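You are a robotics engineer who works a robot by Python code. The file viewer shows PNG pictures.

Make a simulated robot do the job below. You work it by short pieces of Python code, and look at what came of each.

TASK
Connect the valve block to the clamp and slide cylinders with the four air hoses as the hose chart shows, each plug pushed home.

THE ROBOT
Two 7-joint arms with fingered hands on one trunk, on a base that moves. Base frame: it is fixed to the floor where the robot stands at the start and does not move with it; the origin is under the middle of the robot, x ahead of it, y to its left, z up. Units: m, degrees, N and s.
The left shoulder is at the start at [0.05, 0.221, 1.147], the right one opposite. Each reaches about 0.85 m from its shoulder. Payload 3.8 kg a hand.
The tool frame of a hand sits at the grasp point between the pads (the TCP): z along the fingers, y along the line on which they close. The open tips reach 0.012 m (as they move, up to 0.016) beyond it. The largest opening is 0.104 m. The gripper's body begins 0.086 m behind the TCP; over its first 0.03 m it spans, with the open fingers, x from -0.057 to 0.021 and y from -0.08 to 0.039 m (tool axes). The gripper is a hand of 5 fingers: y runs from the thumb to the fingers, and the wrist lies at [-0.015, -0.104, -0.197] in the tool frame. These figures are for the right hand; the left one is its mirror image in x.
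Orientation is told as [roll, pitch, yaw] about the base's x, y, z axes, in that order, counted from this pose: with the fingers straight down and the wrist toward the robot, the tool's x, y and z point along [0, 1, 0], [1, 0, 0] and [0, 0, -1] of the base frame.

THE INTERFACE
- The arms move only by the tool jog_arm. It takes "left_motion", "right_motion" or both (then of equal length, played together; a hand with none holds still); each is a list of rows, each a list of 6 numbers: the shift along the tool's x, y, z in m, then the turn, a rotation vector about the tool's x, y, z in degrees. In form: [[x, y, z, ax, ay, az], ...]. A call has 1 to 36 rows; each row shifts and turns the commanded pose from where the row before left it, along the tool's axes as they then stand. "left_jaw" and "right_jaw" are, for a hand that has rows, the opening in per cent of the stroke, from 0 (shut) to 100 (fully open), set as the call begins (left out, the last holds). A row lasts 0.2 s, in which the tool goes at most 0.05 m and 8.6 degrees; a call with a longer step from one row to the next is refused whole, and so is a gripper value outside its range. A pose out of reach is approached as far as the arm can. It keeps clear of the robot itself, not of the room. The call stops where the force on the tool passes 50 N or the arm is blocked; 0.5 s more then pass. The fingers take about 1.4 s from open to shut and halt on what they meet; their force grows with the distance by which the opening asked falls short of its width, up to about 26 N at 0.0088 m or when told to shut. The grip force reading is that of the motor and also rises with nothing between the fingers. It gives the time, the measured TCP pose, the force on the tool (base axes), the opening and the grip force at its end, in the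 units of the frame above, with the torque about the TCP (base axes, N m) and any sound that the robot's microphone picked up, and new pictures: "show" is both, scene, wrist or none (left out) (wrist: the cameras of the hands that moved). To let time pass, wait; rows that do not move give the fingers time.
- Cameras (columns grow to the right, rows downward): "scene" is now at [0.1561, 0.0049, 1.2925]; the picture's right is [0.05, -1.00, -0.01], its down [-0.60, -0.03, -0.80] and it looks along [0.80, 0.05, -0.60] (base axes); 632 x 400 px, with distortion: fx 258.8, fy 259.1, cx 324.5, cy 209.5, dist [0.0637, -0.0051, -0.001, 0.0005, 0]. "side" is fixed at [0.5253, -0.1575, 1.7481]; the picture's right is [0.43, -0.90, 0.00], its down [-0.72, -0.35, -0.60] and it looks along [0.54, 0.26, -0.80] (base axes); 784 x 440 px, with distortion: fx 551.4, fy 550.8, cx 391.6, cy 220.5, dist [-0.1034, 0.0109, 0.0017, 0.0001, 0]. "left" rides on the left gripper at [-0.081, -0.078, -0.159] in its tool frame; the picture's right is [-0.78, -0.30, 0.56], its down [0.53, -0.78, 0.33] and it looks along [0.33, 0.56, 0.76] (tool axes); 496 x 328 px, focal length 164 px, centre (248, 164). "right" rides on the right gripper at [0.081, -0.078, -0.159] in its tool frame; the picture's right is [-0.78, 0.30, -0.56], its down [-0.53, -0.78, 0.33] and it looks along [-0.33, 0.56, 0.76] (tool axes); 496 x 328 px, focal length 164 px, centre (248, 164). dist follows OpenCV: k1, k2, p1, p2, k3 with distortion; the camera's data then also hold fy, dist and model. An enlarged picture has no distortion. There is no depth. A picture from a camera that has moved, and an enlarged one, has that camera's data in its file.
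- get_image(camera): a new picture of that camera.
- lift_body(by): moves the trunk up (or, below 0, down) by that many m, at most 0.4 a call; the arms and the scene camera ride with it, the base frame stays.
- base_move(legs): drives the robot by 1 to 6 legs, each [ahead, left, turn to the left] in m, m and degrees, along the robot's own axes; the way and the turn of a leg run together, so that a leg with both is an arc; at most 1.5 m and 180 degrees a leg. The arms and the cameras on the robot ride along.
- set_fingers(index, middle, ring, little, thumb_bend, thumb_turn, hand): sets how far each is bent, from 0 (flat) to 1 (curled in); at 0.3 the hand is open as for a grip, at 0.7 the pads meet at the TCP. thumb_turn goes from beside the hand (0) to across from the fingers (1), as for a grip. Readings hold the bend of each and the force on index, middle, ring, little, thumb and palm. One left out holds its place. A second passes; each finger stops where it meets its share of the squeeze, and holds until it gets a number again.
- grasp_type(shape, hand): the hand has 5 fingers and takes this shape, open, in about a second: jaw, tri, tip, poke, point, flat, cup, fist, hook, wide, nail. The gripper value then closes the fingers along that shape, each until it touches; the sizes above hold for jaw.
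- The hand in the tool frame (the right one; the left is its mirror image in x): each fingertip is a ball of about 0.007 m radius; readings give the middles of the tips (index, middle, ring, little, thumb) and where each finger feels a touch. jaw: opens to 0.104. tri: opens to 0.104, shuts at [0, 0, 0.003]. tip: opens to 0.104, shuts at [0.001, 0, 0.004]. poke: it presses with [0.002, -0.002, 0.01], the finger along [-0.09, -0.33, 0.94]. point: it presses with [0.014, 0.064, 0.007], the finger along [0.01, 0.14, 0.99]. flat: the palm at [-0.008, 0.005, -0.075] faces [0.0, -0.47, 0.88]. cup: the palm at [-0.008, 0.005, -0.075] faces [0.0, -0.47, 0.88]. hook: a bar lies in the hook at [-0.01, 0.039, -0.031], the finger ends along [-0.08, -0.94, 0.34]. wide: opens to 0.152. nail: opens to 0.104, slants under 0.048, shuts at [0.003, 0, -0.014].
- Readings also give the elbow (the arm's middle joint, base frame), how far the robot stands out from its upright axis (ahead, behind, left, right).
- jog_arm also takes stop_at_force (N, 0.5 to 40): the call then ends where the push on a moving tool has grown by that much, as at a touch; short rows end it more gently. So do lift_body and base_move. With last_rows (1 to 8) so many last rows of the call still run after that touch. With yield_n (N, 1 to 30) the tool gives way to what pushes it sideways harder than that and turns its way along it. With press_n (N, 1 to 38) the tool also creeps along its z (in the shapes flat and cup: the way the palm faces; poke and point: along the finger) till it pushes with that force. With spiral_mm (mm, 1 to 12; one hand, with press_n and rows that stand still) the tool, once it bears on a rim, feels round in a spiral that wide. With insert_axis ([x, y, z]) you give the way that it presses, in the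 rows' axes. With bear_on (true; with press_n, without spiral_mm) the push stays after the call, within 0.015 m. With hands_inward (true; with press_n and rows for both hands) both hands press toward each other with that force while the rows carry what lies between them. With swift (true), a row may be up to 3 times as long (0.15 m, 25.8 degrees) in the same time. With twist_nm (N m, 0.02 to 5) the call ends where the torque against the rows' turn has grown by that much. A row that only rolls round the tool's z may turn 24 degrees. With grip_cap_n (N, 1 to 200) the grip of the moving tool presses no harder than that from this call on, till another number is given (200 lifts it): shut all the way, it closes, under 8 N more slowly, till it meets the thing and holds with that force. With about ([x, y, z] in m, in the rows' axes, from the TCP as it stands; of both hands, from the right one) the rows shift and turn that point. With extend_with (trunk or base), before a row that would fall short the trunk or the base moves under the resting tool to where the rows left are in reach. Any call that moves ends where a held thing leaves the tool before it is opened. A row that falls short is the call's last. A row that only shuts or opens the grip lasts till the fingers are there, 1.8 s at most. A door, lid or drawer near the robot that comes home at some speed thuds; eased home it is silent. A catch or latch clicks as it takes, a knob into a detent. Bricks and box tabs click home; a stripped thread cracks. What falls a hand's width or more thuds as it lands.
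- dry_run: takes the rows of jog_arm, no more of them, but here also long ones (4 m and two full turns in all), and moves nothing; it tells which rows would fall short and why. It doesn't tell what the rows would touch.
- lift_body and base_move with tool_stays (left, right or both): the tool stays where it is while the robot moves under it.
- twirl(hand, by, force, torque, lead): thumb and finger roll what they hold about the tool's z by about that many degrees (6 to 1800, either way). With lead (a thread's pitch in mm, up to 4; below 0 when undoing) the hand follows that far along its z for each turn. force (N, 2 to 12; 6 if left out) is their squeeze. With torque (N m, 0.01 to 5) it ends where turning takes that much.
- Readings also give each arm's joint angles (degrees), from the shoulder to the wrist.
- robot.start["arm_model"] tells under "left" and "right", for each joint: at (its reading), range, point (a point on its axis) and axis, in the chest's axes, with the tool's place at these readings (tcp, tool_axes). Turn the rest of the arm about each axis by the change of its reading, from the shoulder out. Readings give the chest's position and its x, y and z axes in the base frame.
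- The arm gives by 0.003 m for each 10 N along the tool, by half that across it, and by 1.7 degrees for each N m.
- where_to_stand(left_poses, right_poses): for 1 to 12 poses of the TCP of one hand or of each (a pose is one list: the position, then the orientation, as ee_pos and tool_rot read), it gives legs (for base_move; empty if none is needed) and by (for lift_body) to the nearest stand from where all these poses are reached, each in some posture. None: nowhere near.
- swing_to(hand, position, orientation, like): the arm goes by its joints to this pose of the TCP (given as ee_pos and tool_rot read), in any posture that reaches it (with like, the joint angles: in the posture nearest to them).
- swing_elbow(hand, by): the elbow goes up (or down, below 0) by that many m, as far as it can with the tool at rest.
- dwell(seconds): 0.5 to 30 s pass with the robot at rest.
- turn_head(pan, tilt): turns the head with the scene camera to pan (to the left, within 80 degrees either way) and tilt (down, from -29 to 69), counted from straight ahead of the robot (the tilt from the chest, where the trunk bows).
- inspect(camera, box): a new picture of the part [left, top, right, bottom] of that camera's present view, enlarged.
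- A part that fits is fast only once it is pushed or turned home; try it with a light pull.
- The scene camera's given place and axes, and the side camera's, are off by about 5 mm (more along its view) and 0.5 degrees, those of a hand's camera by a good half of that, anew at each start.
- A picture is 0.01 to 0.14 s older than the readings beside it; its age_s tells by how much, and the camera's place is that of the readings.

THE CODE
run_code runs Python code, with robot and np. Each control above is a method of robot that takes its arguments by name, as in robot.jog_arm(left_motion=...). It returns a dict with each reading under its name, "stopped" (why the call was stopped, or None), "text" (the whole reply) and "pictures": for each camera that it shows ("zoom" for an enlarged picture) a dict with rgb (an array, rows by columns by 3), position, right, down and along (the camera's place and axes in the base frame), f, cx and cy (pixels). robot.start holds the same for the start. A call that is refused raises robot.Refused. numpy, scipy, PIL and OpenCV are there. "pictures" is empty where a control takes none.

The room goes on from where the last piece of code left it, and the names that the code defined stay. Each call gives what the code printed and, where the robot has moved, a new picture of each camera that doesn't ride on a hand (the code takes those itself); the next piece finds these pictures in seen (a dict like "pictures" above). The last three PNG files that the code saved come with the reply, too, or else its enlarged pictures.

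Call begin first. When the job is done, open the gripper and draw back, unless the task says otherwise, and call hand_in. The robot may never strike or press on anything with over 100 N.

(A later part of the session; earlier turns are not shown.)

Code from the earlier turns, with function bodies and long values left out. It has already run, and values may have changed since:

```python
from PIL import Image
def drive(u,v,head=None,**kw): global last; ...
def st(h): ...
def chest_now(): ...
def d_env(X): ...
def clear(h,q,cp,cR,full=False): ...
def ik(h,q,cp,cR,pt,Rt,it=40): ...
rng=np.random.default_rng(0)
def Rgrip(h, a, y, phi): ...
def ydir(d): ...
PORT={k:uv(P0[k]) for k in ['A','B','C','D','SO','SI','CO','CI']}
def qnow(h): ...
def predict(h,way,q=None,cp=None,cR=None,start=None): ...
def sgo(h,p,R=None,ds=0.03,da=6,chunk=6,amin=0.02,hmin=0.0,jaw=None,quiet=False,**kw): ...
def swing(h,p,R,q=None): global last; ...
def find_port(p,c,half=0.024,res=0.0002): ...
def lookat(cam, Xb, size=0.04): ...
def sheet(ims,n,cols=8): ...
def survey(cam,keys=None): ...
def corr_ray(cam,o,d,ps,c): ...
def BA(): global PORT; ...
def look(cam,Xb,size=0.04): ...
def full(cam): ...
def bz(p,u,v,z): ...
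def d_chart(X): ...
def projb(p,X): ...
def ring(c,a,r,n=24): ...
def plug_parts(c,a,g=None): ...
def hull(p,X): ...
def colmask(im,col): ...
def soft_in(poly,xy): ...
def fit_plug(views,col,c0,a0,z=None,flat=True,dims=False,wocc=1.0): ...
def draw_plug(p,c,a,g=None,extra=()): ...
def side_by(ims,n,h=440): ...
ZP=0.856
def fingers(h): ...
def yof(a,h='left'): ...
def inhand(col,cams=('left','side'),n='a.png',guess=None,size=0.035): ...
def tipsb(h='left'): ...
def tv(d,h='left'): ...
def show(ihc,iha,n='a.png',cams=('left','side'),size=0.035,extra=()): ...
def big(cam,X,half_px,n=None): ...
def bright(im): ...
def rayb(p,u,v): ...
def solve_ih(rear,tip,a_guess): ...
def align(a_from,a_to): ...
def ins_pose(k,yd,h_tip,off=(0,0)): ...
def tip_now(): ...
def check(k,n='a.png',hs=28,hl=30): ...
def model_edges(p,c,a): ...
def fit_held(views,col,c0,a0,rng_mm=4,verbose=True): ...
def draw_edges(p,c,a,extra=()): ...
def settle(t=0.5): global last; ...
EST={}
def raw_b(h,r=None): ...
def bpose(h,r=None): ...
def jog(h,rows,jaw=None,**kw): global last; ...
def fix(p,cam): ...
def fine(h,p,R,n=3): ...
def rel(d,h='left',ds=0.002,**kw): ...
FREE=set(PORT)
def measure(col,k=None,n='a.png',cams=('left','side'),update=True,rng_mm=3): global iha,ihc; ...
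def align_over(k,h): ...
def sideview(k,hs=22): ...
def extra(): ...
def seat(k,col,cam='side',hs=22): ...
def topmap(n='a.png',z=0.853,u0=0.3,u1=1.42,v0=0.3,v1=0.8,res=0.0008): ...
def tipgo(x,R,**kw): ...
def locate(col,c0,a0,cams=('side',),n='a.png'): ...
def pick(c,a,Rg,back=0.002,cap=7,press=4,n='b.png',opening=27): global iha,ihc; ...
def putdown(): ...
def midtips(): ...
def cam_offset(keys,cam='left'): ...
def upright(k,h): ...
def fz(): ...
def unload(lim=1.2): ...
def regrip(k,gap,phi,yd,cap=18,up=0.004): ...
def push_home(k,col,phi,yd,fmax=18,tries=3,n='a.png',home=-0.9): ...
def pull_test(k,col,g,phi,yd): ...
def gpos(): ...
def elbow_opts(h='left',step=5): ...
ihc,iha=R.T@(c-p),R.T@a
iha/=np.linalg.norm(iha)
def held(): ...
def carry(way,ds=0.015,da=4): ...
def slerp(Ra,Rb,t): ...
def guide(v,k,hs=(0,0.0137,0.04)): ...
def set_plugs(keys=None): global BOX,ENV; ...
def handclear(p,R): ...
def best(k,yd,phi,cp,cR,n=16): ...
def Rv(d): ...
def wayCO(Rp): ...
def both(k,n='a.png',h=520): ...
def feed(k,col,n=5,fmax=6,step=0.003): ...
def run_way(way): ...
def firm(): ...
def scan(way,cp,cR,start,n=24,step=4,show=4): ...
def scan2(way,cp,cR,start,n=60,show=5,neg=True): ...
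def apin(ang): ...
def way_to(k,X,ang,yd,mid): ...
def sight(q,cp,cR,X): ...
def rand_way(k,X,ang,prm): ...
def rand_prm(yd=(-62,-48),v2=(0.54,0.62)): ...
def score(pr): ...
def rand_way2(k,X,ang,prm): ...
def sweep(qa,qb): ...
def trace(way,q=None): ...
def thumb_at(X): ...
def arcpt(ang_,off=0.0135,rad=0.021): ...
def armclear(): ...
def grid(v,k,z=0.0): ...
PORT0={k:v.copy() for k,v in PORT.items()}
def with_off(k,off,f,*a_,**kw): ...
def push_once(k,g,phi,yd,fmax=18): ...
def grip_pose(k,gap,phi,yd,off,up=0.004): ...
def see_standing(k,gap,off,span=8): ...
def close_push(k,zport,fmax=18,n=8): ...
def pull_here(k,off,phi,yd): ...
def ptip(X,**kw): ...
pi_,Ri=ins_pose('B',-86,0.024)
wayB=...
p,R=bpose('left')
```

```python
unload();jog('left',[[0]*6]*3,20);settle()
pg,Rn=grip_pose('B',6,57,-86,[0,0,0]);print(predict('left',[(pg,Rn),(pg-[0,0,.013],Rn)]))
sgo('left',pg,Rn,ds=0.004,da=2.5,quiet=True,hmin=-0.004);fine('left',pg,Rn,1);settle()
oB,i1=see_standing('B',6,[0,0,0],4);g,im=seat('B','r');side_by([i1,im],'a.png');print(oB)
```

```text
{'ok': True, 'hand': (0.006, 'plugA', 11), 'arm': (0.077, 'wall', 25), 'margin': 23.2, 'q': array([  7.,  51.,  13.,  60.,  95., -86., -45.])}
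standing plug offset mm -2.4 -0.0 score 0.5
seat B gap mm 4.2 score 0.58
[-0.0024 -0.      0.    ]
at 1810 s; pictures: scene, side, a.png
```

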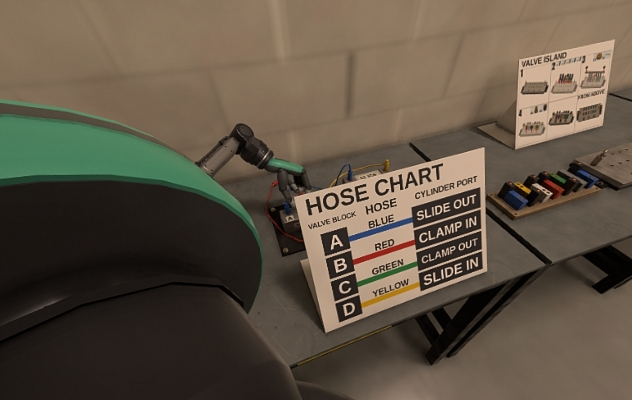

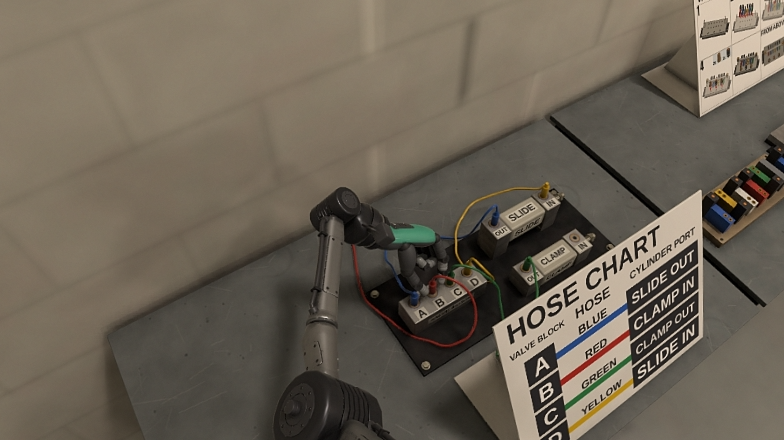

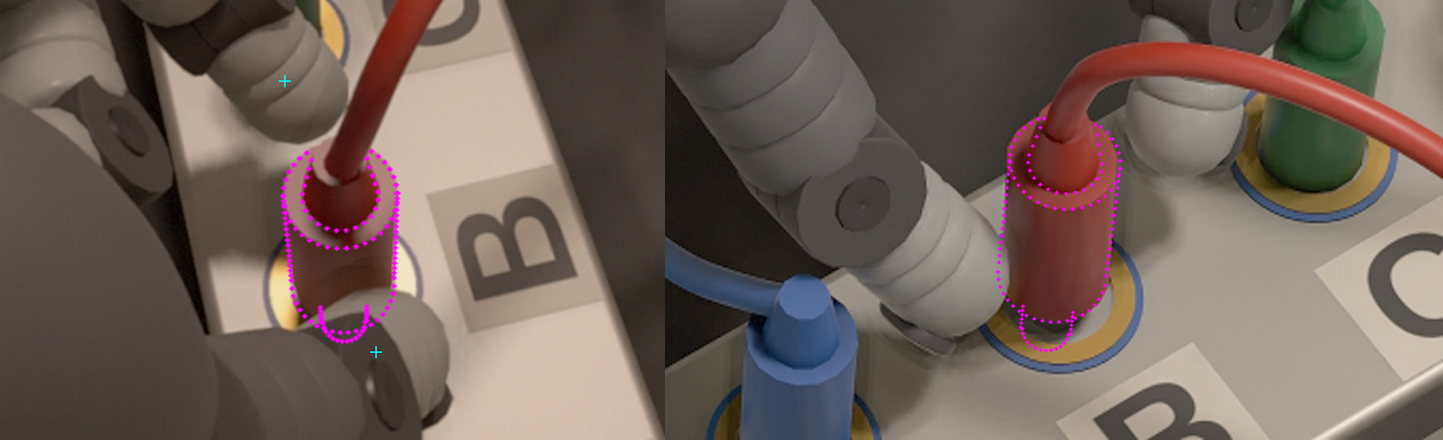

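```python
oB=np.array([-0.0014,0,0])
pg,Rn=grip_pose('B',4.2,57,-86,oB);fine('left',pg,Rn,1)
snap=close_push('B',PORT0['B'][2]);print(snap)
g,im=seat('B','r');Image.fromarray(im).save('a.png')
if snap:
    pull_here('B',oB,57,-86);g,im=seat('B','r');Image.fromarray(im).save('b.png')
```

```text
left open 0.0068 grip 18.2 tips [-0.001, 0.0106, 0.0035] [0.0011, -0.0099, 0.0032] ff [17.3, 0.0, 0.0, 0.1, 17.3, 0.1] F [-0.4 -0.1  0.1]
  push [ 0.  -1.   3.8] 0.0208
  push [ 0.4 -0.3  7.2] 0.021
  push [ 0.3 -0.3 10.7] 0.021
  push [-0.7 -0.3 13.5] 0.021
EXTRA {'heard': 'snap'}
  push [ 0.1 -0.1 12.8] 0.0214
  push [-0.5 -0.2 16.8] 0.0215
left open 0.0076 grip 18.2 tips [-0.0002, 0.0107, 0.0041] [-0.0001, -0.0108, 0.0031] ff [19.0, 0.1, 0.0, 0.0, 20.1, 0.0] F [-1.7 -0.2 16.3]
True
seat B gap mm -0.4 score 0.7
left open 0.0082 grip 10.0 tips [-0.0009, 0.0117, 0.0038] [-0.0005, -0.01, 0.0025] ff [9.2, 0.1, 0.0, 0.1, 8.8, 0.0] F [0.7 0.3 0.5]
  pull -3.85
seat B gap mm 0.0 score 0.68
at 1843 s; pictures: scene, side, a.png, b.png
```

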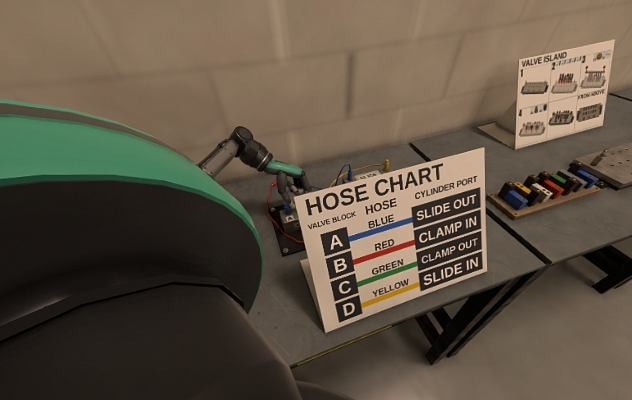

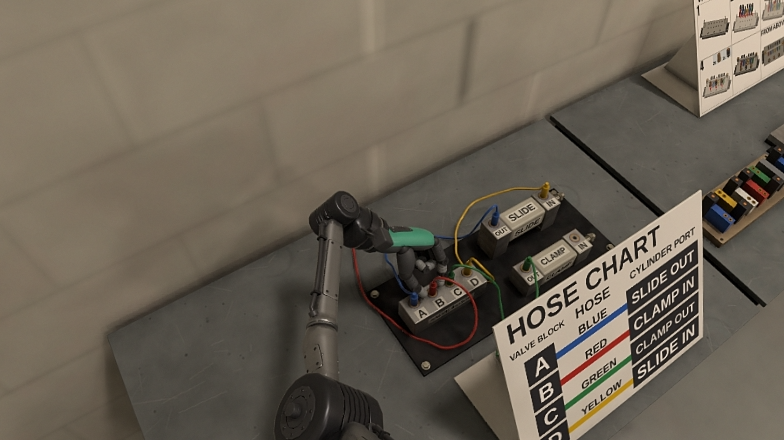

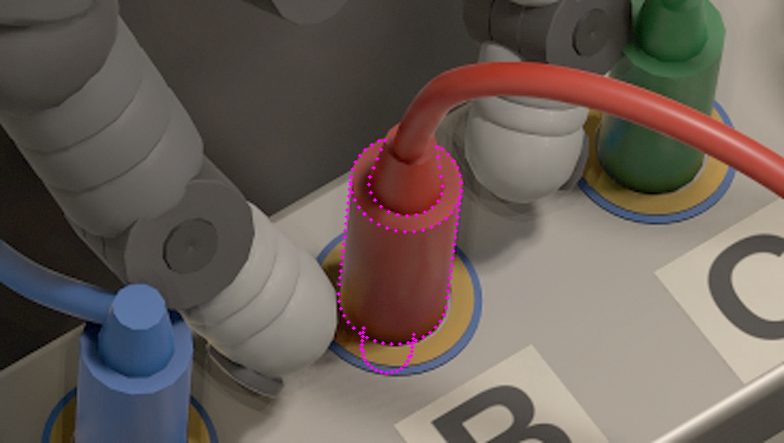

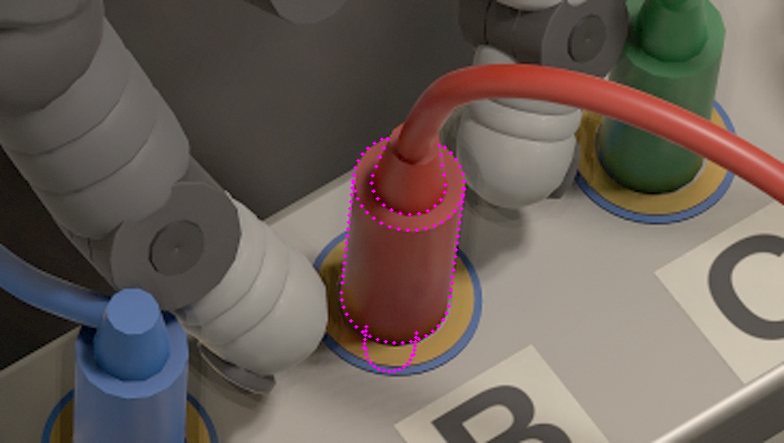

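```python
rel([0,.02,.032],ds=0.006);rel([0,0.0,.055],ds=0.012);FREE.discard('B');set_plugs()
Rh=Rgrip('left',[0,0,-1],ydir(-55),68)
way=[((0.76,0.56,1.04),Rh),((0.62,0.56,1.03),Rv(-10))]
print(predict('left',way))
for p_,R_ in way: sgo('left',p_,R_,quiet=True)
st('left')
topmap('a.png',u0=0.38,u1=1.3,v0=0.33,v1=0.8)
c,a=locate('r',np.array([0.805,0.69]),apin(35),('left',),n='b.png')
```

```text
{'ok': True, 'hand': (0.099, 'plugB', 8), 'arm': (0.092, 'wall', 25), 'margin': 24.0, 'q': array([-42.,  32.,  66., 119.,  41., -79.,  27.])}
left t 1853.2 p [0.6207 0.5601 1.0297] x [-0.98  0.18  0.  ] y [0.18 0.98 0.01] z [ 0.    0.01 -1.  ] F [0.3 0.3 0.4] open 0.024 g 0.1 elb [0.416 0.201 1.119] q [-41.2, 31.8, 65.9, 119.6, 40.2, -78.9, 26.0]
plug [0.8096 0.7039 0.856 ] [0.8112 0.5848 0.    ]
at 1854 s; pictures: scene, side, a.png, b.png
```

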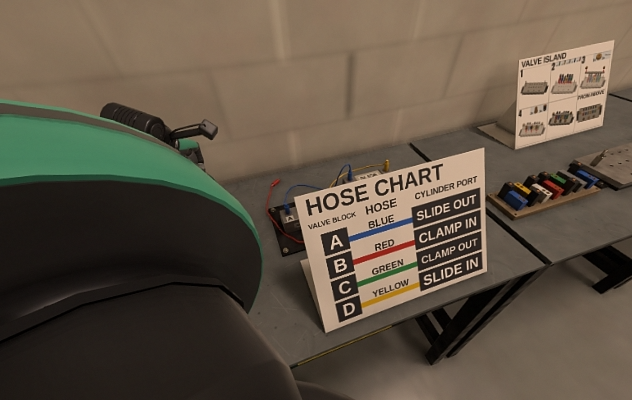

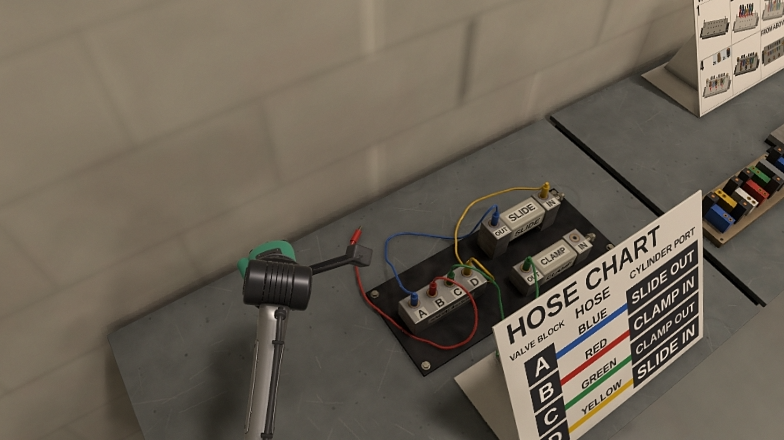

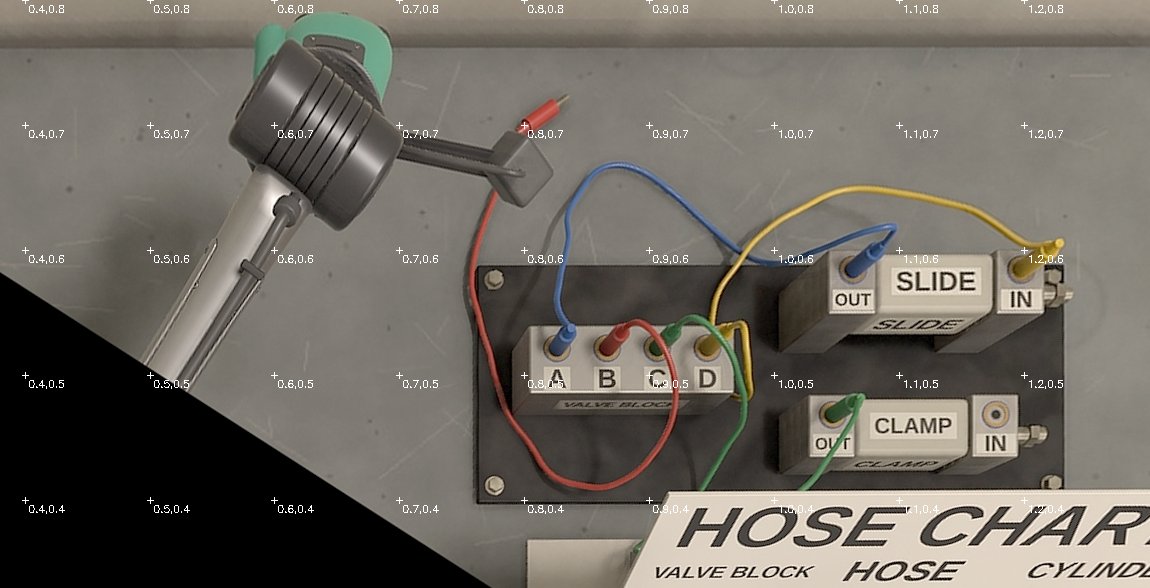

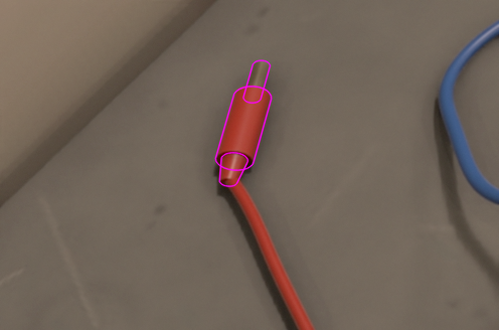

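```python
c=np.array([0.812,0.707,ZP]);d0=36
q=trace([((0.76,0.64,1.0),Rv(10)),(c+[0,0,.06],Rv(d0)),(c+[0,0,.004],Rv(d0)),((0.72,0.67,0.875),Rv(55)),((0.60,0.60,0.87),Rv(88)),((0.60,0.60,0.95),Rv(88)),((0.60,0.60,0.95),Rv(0)),((0.60,0.60,0.93),Rv(-92)),((0.60,0.60,0.86),Rv(-92)),((0.57,0.60,0.87),Rv(-50)),((0.53,0.59,0.87),Rv(-8))])
```

```text
[0.76 0.64 1.  ] True [-12.  57.  26.  95.  25. -84.  64.] 25.9 (0.143, 'chart', 22) (0.097, 'wall', 1)
   [0.81 0.71 0.92] True [ 36.  47. -10.  47.   7. -80.  81.] 30.6 (0.066, 'chart', 18) (0.035, 'wall', 10)
   [0.81 0.71 0.86] True [ 41.  42. -13.  33.   4. -69.  83.] 30.6 (0.038, 'chart', 17) (0.035, 'wall', 10)
   [0.72 0.67 0.88] True [ 17.  50.  -0.  58.  11. -89.  98.] 26.1 (0.055, 'chart', 17) (0.038, 'table', 10)
   [0.6  0.6  0.87] True [  -7.   48.   23.   72.   16. -106.  121.] 8.6 (0.095, 'plugA', 26) (0.046, 'table', 10)
   [0.6  0.6  0.95] True [ -19.   59.   28.   82.   31. -114.  125.] 1.1 (0.134, 'plugA', 26) (0.059, 'wall', 0)
   [0.6  0.6  0.95] True [-59.  44.  56. 106.  39. -59.  51.] 3.2 (0.156, 'wall', 26) (0.067, 'wall', 0)
   [0.6  0.6  0.93] True [-47.  59.  51.  63. 111. -73. -86.] 1.1 (0.114, 'wall', 26) (0.106, 'table', 10)
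   [0.6  0.6  0.86] True [-34.  59.  34.  52. 112. -69. -95.] 21.1 (0.114, 'wall', 26) (0.036, 'table', 10)
   [0.57 0.6  0.87] True [-59.  48.  48.  78. 101. -39. -46.] 7.3 (0.12, 'wall', 26) (0.037, 'table', 10)
   [0.53 0.59 0.87] True [-60.  38.  51.  94.  46. -39.  32.] 1.1 (0.13, 'table', 26) (0.046, 'table', 10)
at 1854 s; pictures: none, as the robot has not moved
```

```python
for p_,R_ in[((0.76,0.64,1.0),Rv(10)),(c+[0,-0.003,.06],Rv(d0-3))]: sgo('left',p_,R_,quiet=True)
c,a=locate('r',c,apin(36),('left',));ang=np.degrees(np.arctan2(a[1],a[0]));print(ang,predict('left',[(c+[0,0,.004],Rv(ang-3))]))
pick(c,a,Rv(ang-3),back=0.001,cap=7,opening=25);print(armclear())
carry([((0.72,0.67,0.875),Rv(52)),((0.60,0.59,0.872),Rv(80))],ds=0.012)
p,R=bpose('left');c,a=p+R@ihc,R@iha
putdown();a[2]=0;a/=np.linalg.norm(a)
c,a=locate('r',c,a,('left',));ang=np.degrees(np.arctan2(a[1],a[0]));print(ang);st('left')
w_=[(c+[0,0,.08],Rv(40)),(c+[0,0,.08],Rv(-30)),(c+[0,0,.06],Rv(ang-180)),(c+[0,0,.004],Rv(ang-180)),((0.57,0.59,0.87),Rv(-50)),((0.53,0.58,0.87),Rv(-8))]
q=trace(w_)
```

```text
plug [0.8123 0.7048 0.856 ] [0.8097 0.5869 0.    ]
35.936710138239285 {'ok': True, 'hand': (0.036, 'table', 10), 'arm': (0.052, 'chart', 17), 'margin': 37.5, 'q': array([ 36.,  43., -10.,  39.,   4., -70.,  81.])}
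left open 0.0235 grip 0.1 tips [-0.0011, 0.0122, 0.0025] [-0.0003, -0.0137, 0.0006] ff [0.7, 0.0, 0.0, 0.0, 3.4, 0.1] F [-0.  -0.4  4.3]
(array([0.8045, 0.7156, 0.8593]), array([0.8179, 0.6934, 0.8612]))
left open 0.01 grip 7.7 tips [-0.0005, 0.0108, 0.0045] [0.0001, -0.0115, 0.0026] ff [7.2, 0.1, 0.0, 0.1, 5.8, 0.0] F [-0.5  0.5  1.8]
left open 0.0104 grip 7.0 tips [-0.0005, 0.0108, 0.0045] [0.0001, -0.0115, 0.0026] ff [5.8, 0.0, 0.0, 0.0, 6.0, 0.1] F [ 0.3 -0.1  0. ]
in hand [-0.0025 -0.0001  0.0068] [-0.9985  0.0547  0.0017]
(0.059, 'chart', 18)
left open 0.0108 grip 7.1 tips [-0.0005, 0.0108, 0.0045] [-0.0013, -0.0122, 0.0021] ff [6.0, 0.1, 0.0, 0.1, 6.1, 0.0] F [ 0.2 -0.7  0.4]
left open 0.0108 grip 7.1 tips [-0.0005, 0.0108, 0.0045] [-0.0008, -0.0115, 0.0026] ff [5.7, 0.1, 0.0, 0.1, 6.0, 0.0] F [-0.4 -0.   0. ]
left open 0.0108 grip 6.8 tips [-0.0005, 0.0108, 0.0045] [-0.0008, -0.0115, 0.0026] ff [5.9, 0.1, 0.0, 0.1, 5.9, 0.0] F [-0.7  0.  -0.3]
plug [0.6015 0.591  0.856 ] [0.1295 0.9916 0.    ]
82.56138811575885
left t 1880.7 p [0.6005 0.5894 0.9142] x [-0.17 -0.99  0.  ] y [-0.99  0.17 -0.  ] z [ 0. -0. -1.] F [ 0.4  0.3 -0.4] open 0.0297 g 0.0 elb [0.505 0.293 1.107] q [-15.0, 46.2, 31.6, 85.9, 13.9, -111.4, 112.4]
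   [0.6  0.59 0.94] True [-37.  44.  44. 103.  19. -90.  85.] 5.4 (0.146, 'plugA', 26) (0.092, 'wall', 0)
   [0.6  0.59 0.94] True [-62.  42.  58. 100.  65. -44.   5.] 3.6 (0.153, 'chart', 25) (0.111, 'table', 10)
   [0.6  0.59 0.92] True [-44.  59.  47.  62. 110. -76. -91.] 3.5 (0.112, 'wall', 25) (0.092, 'table', 10)
   [0.6  0.59 0.86] True [-33.  59.  34.  52. 111. -73. -98.] 24.9 (0.112, 'wall', 25) (0.036, 'table', 10)
   [0.57 0.59 0.87] True [-59.  46.  50.  81.  98. -39. -44.] 7.1 (0.121, 'table', 26) (0.036, 'table', 10)
   [0.53 0.58 0.87] True [-59.  35.  51.  96.  44. -40.  31.] 1.1 (0.13, 'table', 26) (0.046, 'table', 10)
at 1881 s; pictures: scene, side, b.png, a.png
```

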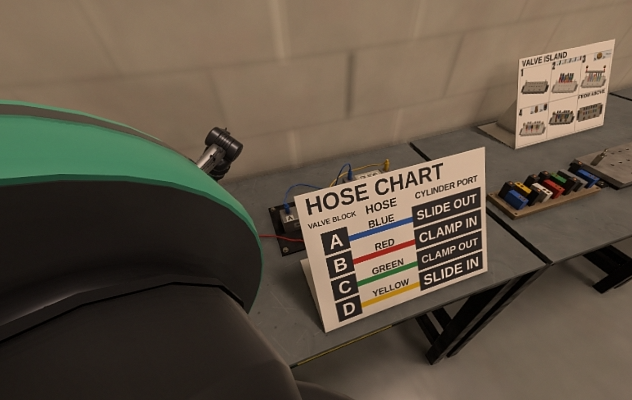

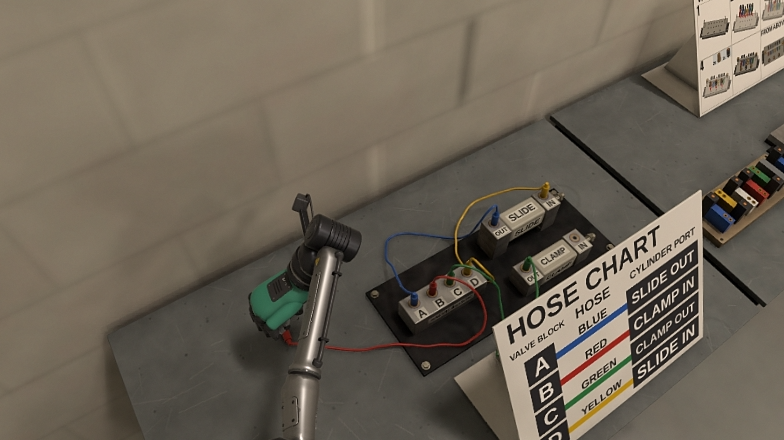

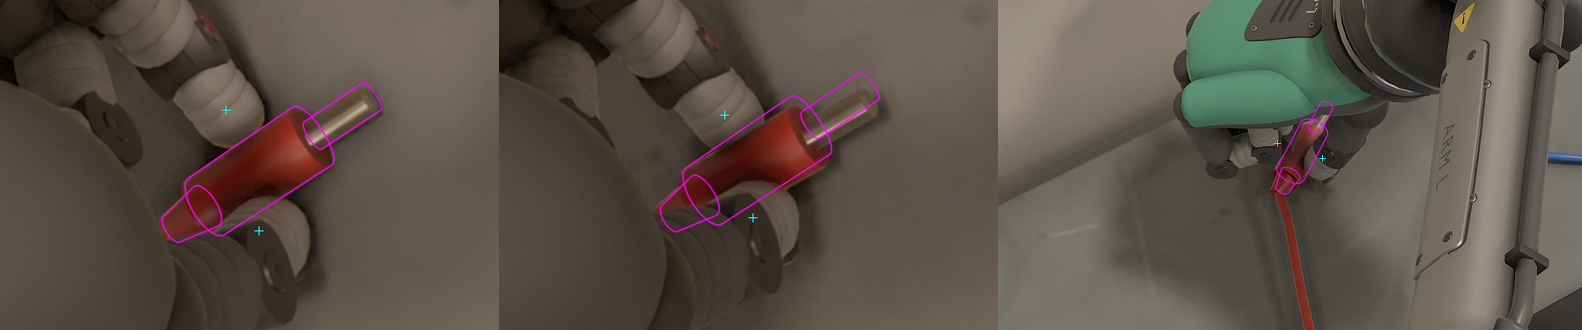

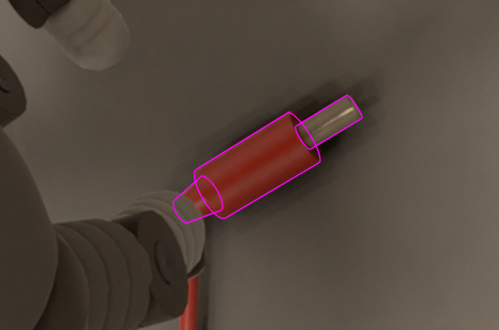

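```python
for p_,R_ in w_[:3]: sgo('left',p_,R_,quiet=True)
c,a=locate('r',c,a,('left',));ang=np.degrees(np.arctan2(a[1],a[0]));st('left');fingers('left')
pick(c,a,Rv(ang-180),back=0.0,cap=7,opening=31)
carry([((0.575,0.59,0.872),Rv(-52)),((0.535,0.585,0.872),Rv(-12))],ds=0.01,da=4)
p,R=bpose('left');c,a=p+R@ihc,R@iha
putdown();a[2]=0;a/=np.linalg.norm(a)
c,a=locate('r',c,a,('left',));ang=np.degrees(np.arctan2(a[1],a[0]))%360;print(ang);st('left');cR2,aR2=c.copy(),a.copy()
```

```text
plug [0.599  0.5905 0.856 ] [0.1238 0.9923 0.    ]
left t 1891.5 p [0.6006 0.5914 0.9139] x [0.13 0.99 0.  ] y [ 0.99 -0.13 -0.  ] z [-0.  0. -1.] F [-0.4  0.2  1.1] open 0.0297 g 0.0 elb [0.454 0.3   1.163] q [-34.5, 53.7, 50.7, 62.1, 97.7, -81.9, -89.3]
left open 0.0297 grip 0.0 tips [-0.0004, 0.0208, 0.0044] [-0.0002, -0.022, 0.003] ff [0.0, 0.0, 0.1, 0.0, 0.0, 0.1] F [-0.4  0.2  1.1]
left open 0.0331 grip 0.2 tips [0.0004, 0.0237, 0.0042] [-0.0003, -0.0235, 0.0031] ff [3.8, 0.0, 0.0, 0.0, 0.1, 0.0] F [-0.5 -0.4  4.8]
(array([0.6238, 0.5884, 0.8589]), array([0.5768, 0.5932, 0.86  ]))
left open 0.0082 grip 6.5 tips [-0.0022, 0.008, 0.0036] [-0.0001, -0.0139, 0.0037] ff [9.4, 0.1, 0.0, 0.1, 6.2, 0.0] F [0.2 0.8 3.5]
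left open 0.0081 grip 7.3 tips [-0.0022, 0.008, 0.0036] [-0.0006, -0.0136, 0.0031] ff [6.2, 0.1, 0.0, 0.0, 5.6, 0.0] F [0.2 0.8 1.1]
in hand [-0.0006 -0.0015  0.0075] [ 1.      0.0072 -0.    ]
left open 0.0082 grip 7.0 tips [-0.0022, 0.008, 0.0036] [-0.0006, -0.0136, 0.0031] ff [5.9, 0.0, 0.0, 0.0, 5.6, 0.1] F [-0.4  0.3 -0.4]
left open 0.0081 grip 7.1 tips [-0.0022, 0.008, 0.0036] [-0.0006, -0.0136, 0.0031] ff [5.7, 0.1, 0.1, 0.1, 5.6, 0.0] F [-0.2 -0.3 -1.2]
left open 0.0081 grip 6.5 tips [-0.0022, 0.008, 0.0036] [-0.0006, -0.0136, 0.0031] ff [5.7, 0.1, 0.0, 0.1, 5.5, 0.0] F [ 0.3 -0.1  0. ]
plug [0.5324 0.5811 0.856 ] [-0.9406  0.3396  0.    ]
160.14655032734015
left t 1912.9 p [0.5338 0.5851 0.9151] x [-0.98  0.2   0.  ] y [0.2  0.98 0.01] z [-0.    0.01 -1.  ] F [ 0.8 -0.7 -1.7] open 0.029 g 0.0 elb [0.401 0.172 1.126] q [-47.7, 27.5, 61.3, 100.5, 46.3, -54.1, 12.3]
at 1913 s; pictures: scene, side, b.png, a.png
```

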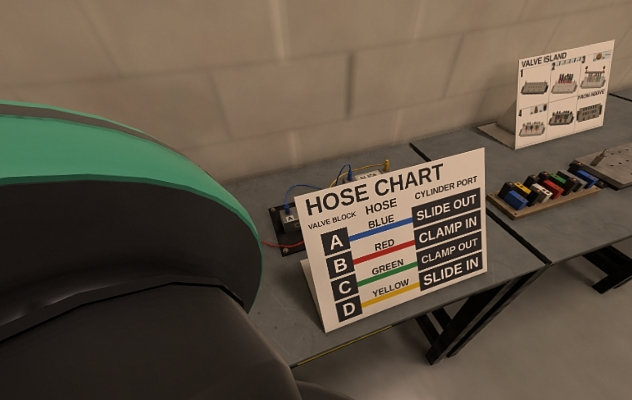

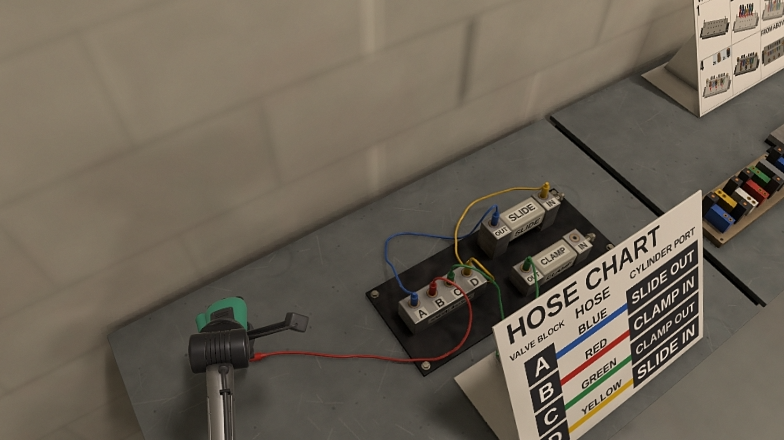

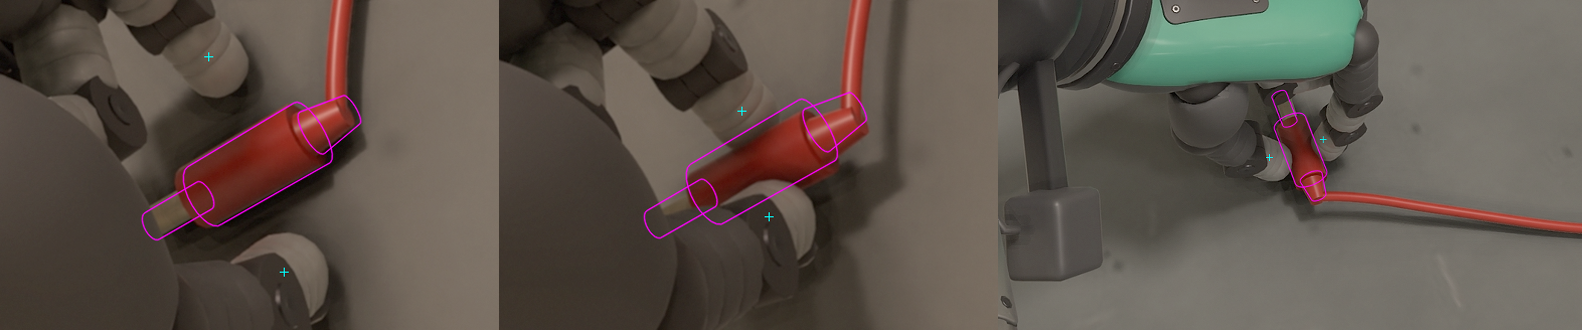

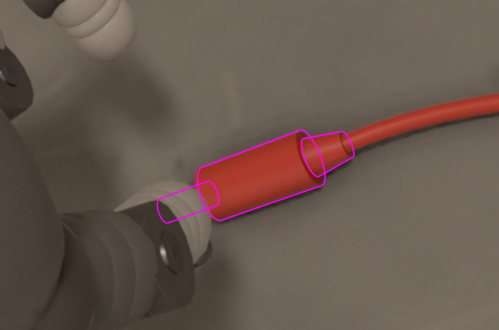

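```python
sgo('left',(0.64,0.56,1.08),Rv(-10),quiet=True)
drive(0.797,-0.103);EST.pop('left',None)
P=(0.90,0.50,1.24);Rr=Rgrip('left',[0,0,-1],ydir(-40),70)
sgo('left',P,Rr);cp,cR=chest_now();qa=qnow('left')
qb,ok=ik('left',np.radians([100,120,-72,113,98,-70,28]),cp,cR,np.array(P),Rr);sw=sweep(qa,qb);print(ok,np.degrees(qb).round(),sw)
assert ok and sw[2][0]>0.08 and sw[3][0]>0.08
swing('left',P,Rr,np.degrees(qb))
Rp=Rgrip('left',apin(ang),yof(apin(ang)),52);Ph=np.array([0.53,0.58,1.0])
q=trace([((0.75,0.58,1.10),Rv(0)),((0.6,0.58,1.03),slerp(Rv(0),Rp,0.5)),(Ph,Rp)])
```

```text
base uv [ 0.7932 -0.1011] -64.89999999999999 None
left t 1922.0 p [0.9064 0.5007 1.24  ] x [-0.72  0.6  -0.34] y [ 0.64  0.77 -0.  ] z [ 0.26 -0.22 -0.94] F [ 0.1 -0.  -0.3] open 0.029 g 0.1 elb [0.558 0.337 1.211] q [-31.0, 66.3, 71.1, 112.4, 82.1, -89.1, 31.4]
   err 0.0064 0.4 [(0.203, 'chart', 11), (0.169, 'chart', 15)]
True [ 98. 114. -73. 113.  97. -71.  31.] (array([0.9 , 0.42, 1.24]), array([1.02, 0.5 , 1.29]), (0.191, 'chart', 11), (0.15, 'chart', 16))
left t 1926.5 p [0.9    0.499  1.2397] x [-0.72  0.61 -0.34] y [0.65 0.76 0.01] z [ 0.26 -0.21 -0.94] F [ 0.  -0.2 -0.3] open 0.029 g 0.0 elb [0.509 0.309 1.301] q [94.0, 115.3, -70.6, 113.2, 98.2, -69.1, 30.4]
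[(0.202, 'chart', 11), (0.22, 'chart', 14)]
   [0.75 0.58 1.1 ] True [ 81. 126. -84. 118.  61. -66.  66.] 20.7 (0.18, 'chart', 26) (0.157, 'wall', 1)
   [0.6  0.58 1.03] True [ 72. 135. -99. 118.  39. -55.  57.] 11.9 (0.156, 'chart', 25) (0.107, 'chart', 0)
   [0.53 0.58 1.  ] True [  67.  131. -111.  117.   11.  -60.   60.] 12.4 (0.116, 'chart', 25) (0.1, 'chart', 0)
at 1927 s; pictures: scene, side
```

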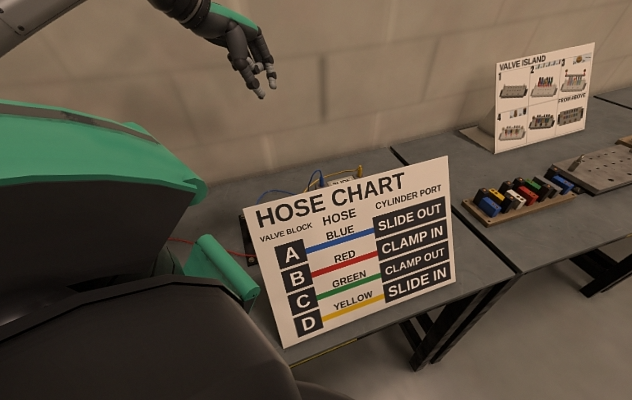

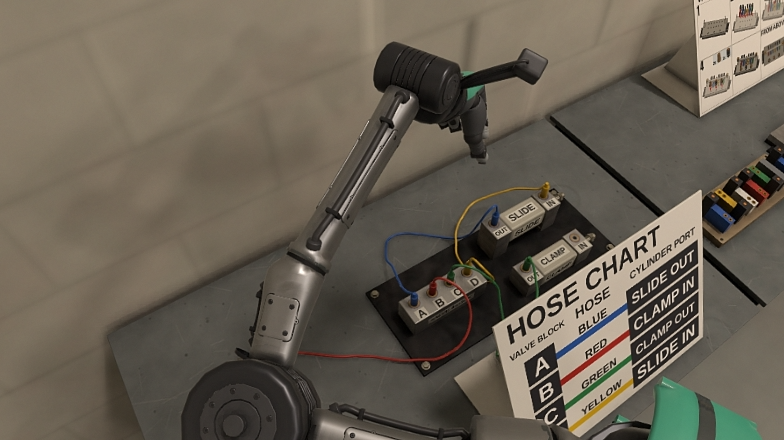

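```python
for p_,R_ in[((0.75,0.58,1.10),Rv(0)),((0.6,0.58,1.03),slerp(Rv(0),Rp,0.5)),(Ph,Rp)]: sgo('left',p_,R_,quiet=True)
st('left')
c,a=cR2.copy(),aR2.copy()
def wayCI(Rp,Rf,pe,v1=0.52,v2=0.47):
    return [(c+[0.015,0,.085],slerp(Rp,Rf,.18)),((0.66,v1+0.03,1.02),slerp(Rp,Rf,.5)),((0.80,v1,1.06),slerp(Rp,Rf,.8)),((0.98,v2,1.06),Rf),(pe+[-0.03,0.0,0.05],Rf),(pe,Rf)]
Rf=Rgrip('left',[0,0,-1],ydir(-55),50);pe=PORT['CI']+[0,0.003,0.05]
q=trace([(c+[0,0,.08],Rp),(c+[0,0,.004],Rp)]+wayCI(Rp,Rf,pe)+[(PORT['CI']+[0,0,.027],Rf),(PORT['CI']+[0,0,.027],Rgrip('left',[0,0,-1],ydir(-55),66)),(PORT['CI']+[0,0,.014],Rgrip('left',[0,0,-1],ydir(-55),66))])
print(sight(q,*chest_now(),PORT['CI']+[0,0,.02]))
for yd in(-45,-50,-55,-60): print(yd,[handclear(PORT['CI']+[0,0.003,h_],Rgrip('left',[0,0,-1],ydir(yd),phi)) for phi,h_ in((46,0.03),(52,0.028),(66,0.014))])
```

```text
left t 1934.3 p [0.5288 0.5794 1.0002] x [-0.58  0.21  0.79] y [ 0.34  0.94 -0.  ] z [-0.74  0.27 -0.62] F [-0.4  0.6 -0.4] open 0.029 g 0.0 elb [0.47  0.251 1.36 ] q [66.8, 131.1, -111.2, 117.1, 11.1, -60.4, 60.0]
   [0.53 0.58 0.94] True [  71.  121. -123.  110.    5.  -61.   70.] 18.2 (0.109, 'chart', 25) (0.089, 'table', 0)
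   [0.53 0.58 0.86] True [  76.  107. -139.   98.    3.  -61.   86.] 7.5 (0.071, 'table', 26) (0.013, 'table', 0)
   [0.55 0.58 0.94] True [  65.  128. -114.  109.   20.  -38.   60.] 13.5 (0.095, 'table', 26) (0.037, 'table', 10)
   [0.66 0.55 1.02] True [ 44. 136. -88. 112. 108. -19.  -3.] 11.0 (0.168, 'chart', 25) (0.106, 'chart', 0)
   [0.8  0.52 1.06] True [ 66. 125. -87. 104. 133. -41. -18.] 11.7 (0.188, 'chart', 26) (0.121, 'chart', 0)
   [0.98 0.47 1.06] True [ 70. 104. -88. 101. 142. -35. -13.] 21.6 (0.142, 'chart', 22) (0.103, 'plugSO', 7)
   [1.11 0.45 1.  ] True [ 68.  80. -88.  88. 131. -25.  -1.] 22.9 (0.096, 'chart', 20) (0.054, 'plugSI', 7)
   [1.14 0.45 0.95] True [ 63.  71. -87.  78. 137. -23.  -9.] 27.0 (0.056, 'plugSO', 26) (0.011, 'plugSI', 7)
   [1.14 0.45 0.93] True [ 59.  69. -85.  76. 141. -22. -14.] 23.5 (0.036, 'plugSO', 26) (0.0, 'slide', 7)
   [1.14 0.45 0.93] True [  84.   68. -113.   85.   95.  -17.   31.] 32.5 (0.046, 'plugSO', 26) (0.005, 'slide', 7)
   [1.14 0.45 0.92] True [  83.   67. -113.   83.   96.  -16.   30.] 33.8 (0.064, 'plugSO', 26) (0.005, 'slide', 7)
0.022
-45 [(-0.001, 'slide', 7), (0.004, 'slide', 7), (0.005, 'slide', 7)]
-50 [(-0.001, 'slide', 7), (0.004, 'slide', 7), (0.005, 'slide', 7)]
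-55 [(-0.001, 'slide', 7), (0.004, 'slide', 7), (0.005, 'slide', 7)]
-60 [(-0.001, 'slide', 7), (0.0, 'plugSI', 2), (0.004, 'plugSI', 2)]
at 1934 s; pictures: scene, side
```

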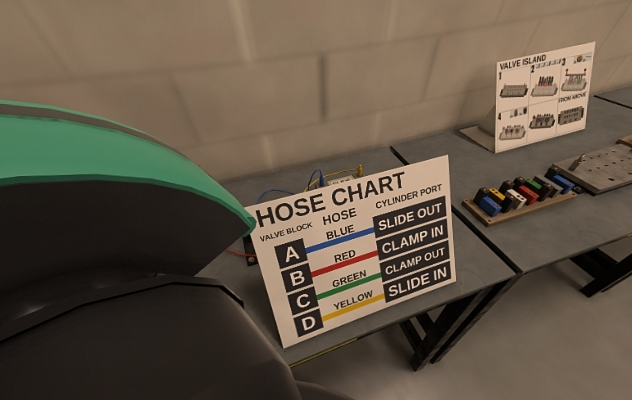

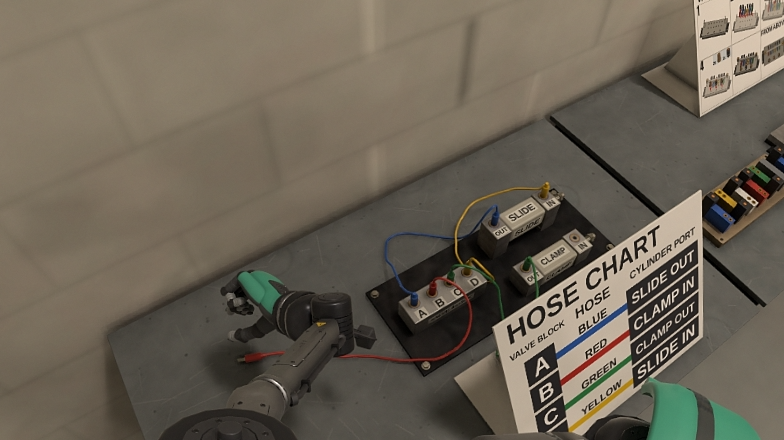

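```python
Rp=Rgrip('left',a,yof(a),53)
sgo('left',c+[0,0,.07],Rp,quiet=True)
c2,a2=locate('r',c,a,('left',));print(c,a,(c2-c)@a,(c2-c)@yof(a))
a=(a+a2)/np.linalg.norm(a+a2);c=c2-0.002*a
Rp=Rgrip('left',a,yof(a),53)
pick(c,a,Rp,back=0.004,cap=7,opening=25);firm()
p,R=bpose('left');c1,a1=p+R@ihc,R@iha
side_by([draw_edges(big('left',c1,30),c1,a1)],'c.png');st('left')
```

```text
plug [0.5323 0.5824 0.856 ] [-0.9449  0.3273  0.    ]
[0.5324 0.5811 0.856 ] [-0.9406  0.3396  0.    ] 0.0004995150676831342 0.0011569136906861245
left open 0.0248 grip 0.0 tips [-0.0003, 0.0196, 0.0047] [0.0008, -0.021, 0.0026] ff [3.1, 0.1, 0.1, 0.1, 2.0, 0.0] F [-1.1 -0.2  5.8]
(array([0.5441, 0.5994, 0.8561]), array([0.5314, 0.5608, 0.8583]))
left open 0.0047 grip 6.9 tips [0.0003, 0.0146, 0.0055] [0.0003, -0.0101, 0.0027] ff [10.6, 0.1, 0.0, 0.0, 6.3, 0.1] F [1.2 1.9 5.1]
left open 0.0032 grip 3.2 tips [0.0001, 0.0129, 0.0052] [0.0005, -0.0098, 0.0036] ff [4.5, 0.0, 0.1, 0.1, 4.5, 0.1] F [ 0.9 -0.6 -0.1]
in hand [ 0.0006 -0.001   0.0071] [ 0.599  -0.0039  0.8007]
left open 0.0055 grip 4.3 tips [0.0002, 0.0135, 0.0044] [-0.0005, -0.0102, 0.0032] ff [5.7, 0.0, 0.0, 0.0, 5.9, 0.0] F [-0.7  0.2 -0.4]
left t 1949.9 p [0.5403 0.5796 0.8685] x [-0.57  0.21  0.8 ] y [ 0.34  0.94 -0.01] z [-0.75  0.27 -0.61] F [-0.7  0.2 -0.4] open 0.0055 g 4.3 elb [0.553 0.346 1.305] q [57.5, 103.4, -124.4, 99.5, 6.2, -62.4, 88.9]
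at 1950 s; pictures: scene, side, a.png, b.png, c.png
```

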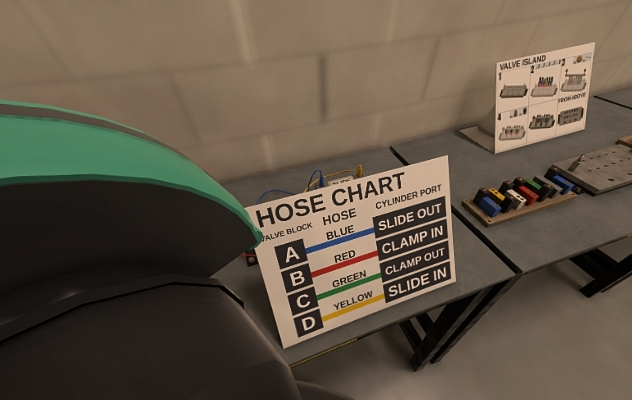

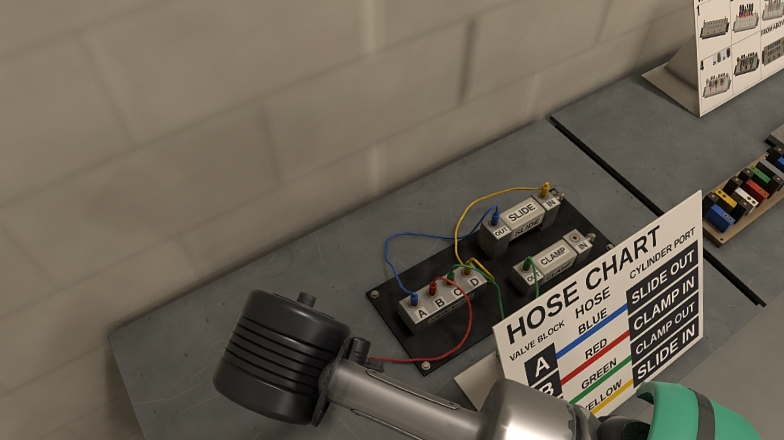

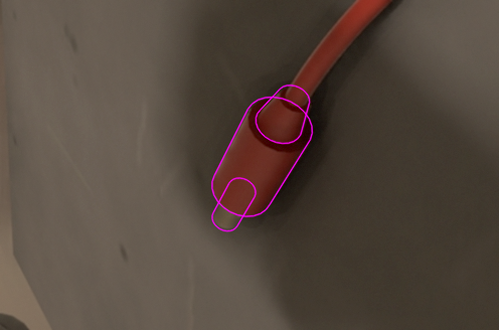

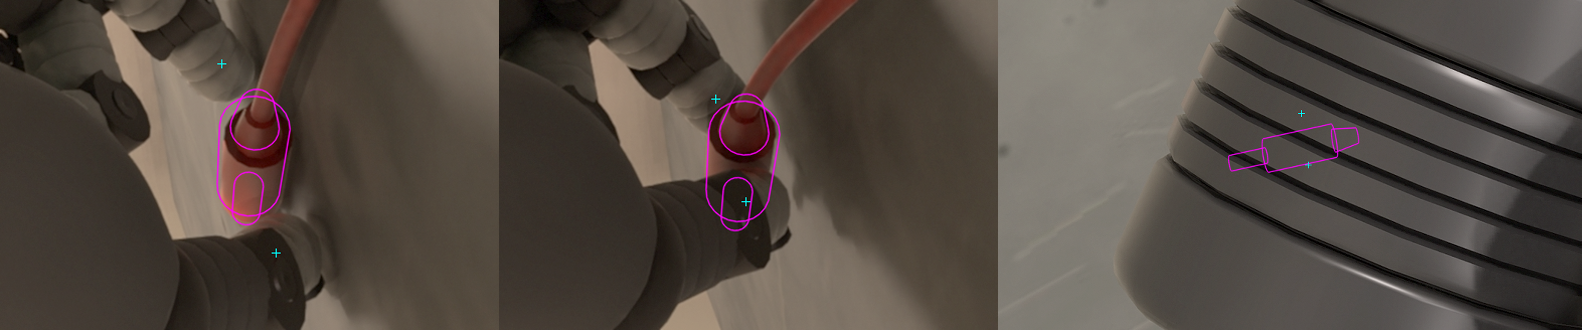

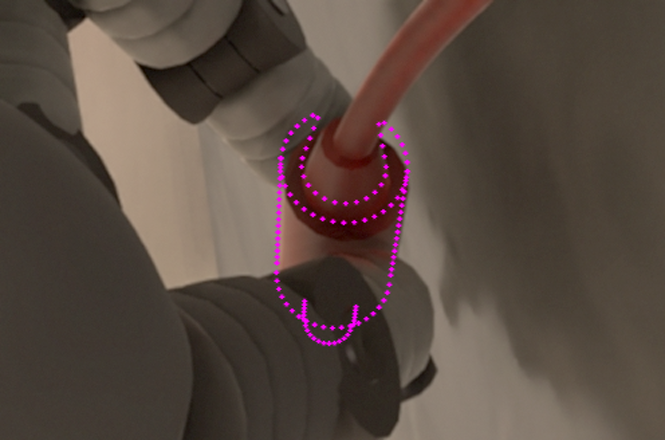

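```python
pi_,Ri=ins_pose('CI',-54,0.022);out=[]
for i in range(40):
    f=np.sort(rng.uniform([.1,.35,.65],[.3,.65,.95]));v0,v1,v2=rng.uniform(.48,.56),rng.uniform(.45,.49),rng.uniform(.45,.48);z0,z1=rng.uniform(.97,1.03),rng.uniform(1.01,1.06)
    w_=[(c+[0.015,-0.01,.075],slerp(Rp,Ri,f[0])),((0.66,v0,z0),slerp(Rp,Ri,f[1])),((0.80,v1,z1),slerp(Rp,Ri,f[2])),((0.98,v2,1.05),Ri),(pi_+[-0.03,0.0,0.045],Ri),(pi_,Ri)]
    pr=predict('left',w_)
    if pr['ok']: out.append((round(min(pr['margin']/300,pr['arm'][0],clear('left',np.radians(pr['q']),*chest_now())+ (pr['q'][0]-70)*0.0003),3),pr,w_))
out.sort(key=lambda o:-o[0]);print(len(out))
for o in out[:4]:print(o[:2])
way=out[0][2];q=trace(way)
```

```text
40
(0.013, {'ok': True, 'hand': (0.016, 'plugSI', 7), 'arm': (0.069, 'plugSO', 26), 'margin': 3.8, 'q': array([-62., 134.,   5.,  82.,  69.,  26.,  95.])})
(0.013, {'ok': True, 'hand': (0.016, 'plugSI', 7), 'arm': (0.069, 'plugSO', 26), 'margin': 3.9, 'q': array([-62., 134.,   4.,  82.,  70.,  26.,  95.])})
(0.013, {'ok': True, 'hand': (0.016, 'plugSI', 7), 'arm': (0.069, 'plugSO', 26), 'margin': 4.0, 'q': array([-62., 135.,   3.,  82.,  71.,  27.,  94.])})
(0.013, {'ok': True, 'hand': (0.016, 'plugSI', 7), 'arm': (0.069, 'plugSO', 26), 'margin': 3.8, 'q': array([-62., 133.,   5.,  82.,  68.,  26.,  96.])})
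   [0.55 0.57 0.93] True [  55.  124. -112.  111.   12.  -42.   75.] 23.2 (0.104, 'table', 26) (0.046, 'table', 10)
   [0.66 0.52 1.02] True [ 27. 141. -83. 122.  59. -11.  53.] 6.0 (0.145, 'chart', 25) (0.073, 'chart', 0)
   [0.8  0.47 1.02] True [ -1. 142. -64. 124.  69.  17.  67.] 4.3 (0.103, 'chart', 26) (0.065, 'chart', 0)
   [0.98 0.45 1.05] True [-19. 134. -38. 107.  62.  37.  93.] 5.0 (0.101, 'chart', 26) (0.072, 'chart', 0)
   [1.11 0.45 1.  ] True [-47. 133.  -6.  91.  66.  26.  97.] 14.1 (0.112, 'chart', 26) (0.06, 'plugSI', 7)
   [1.14 0.45 0.96] True [-62. 134.   5.  82.  69.  26.  95.] 3.9 (0.069, 'plugSO', 26) (0.016, 'plugSI', 7)
at 1950 s; pictures: none, as the robot has not moved
```

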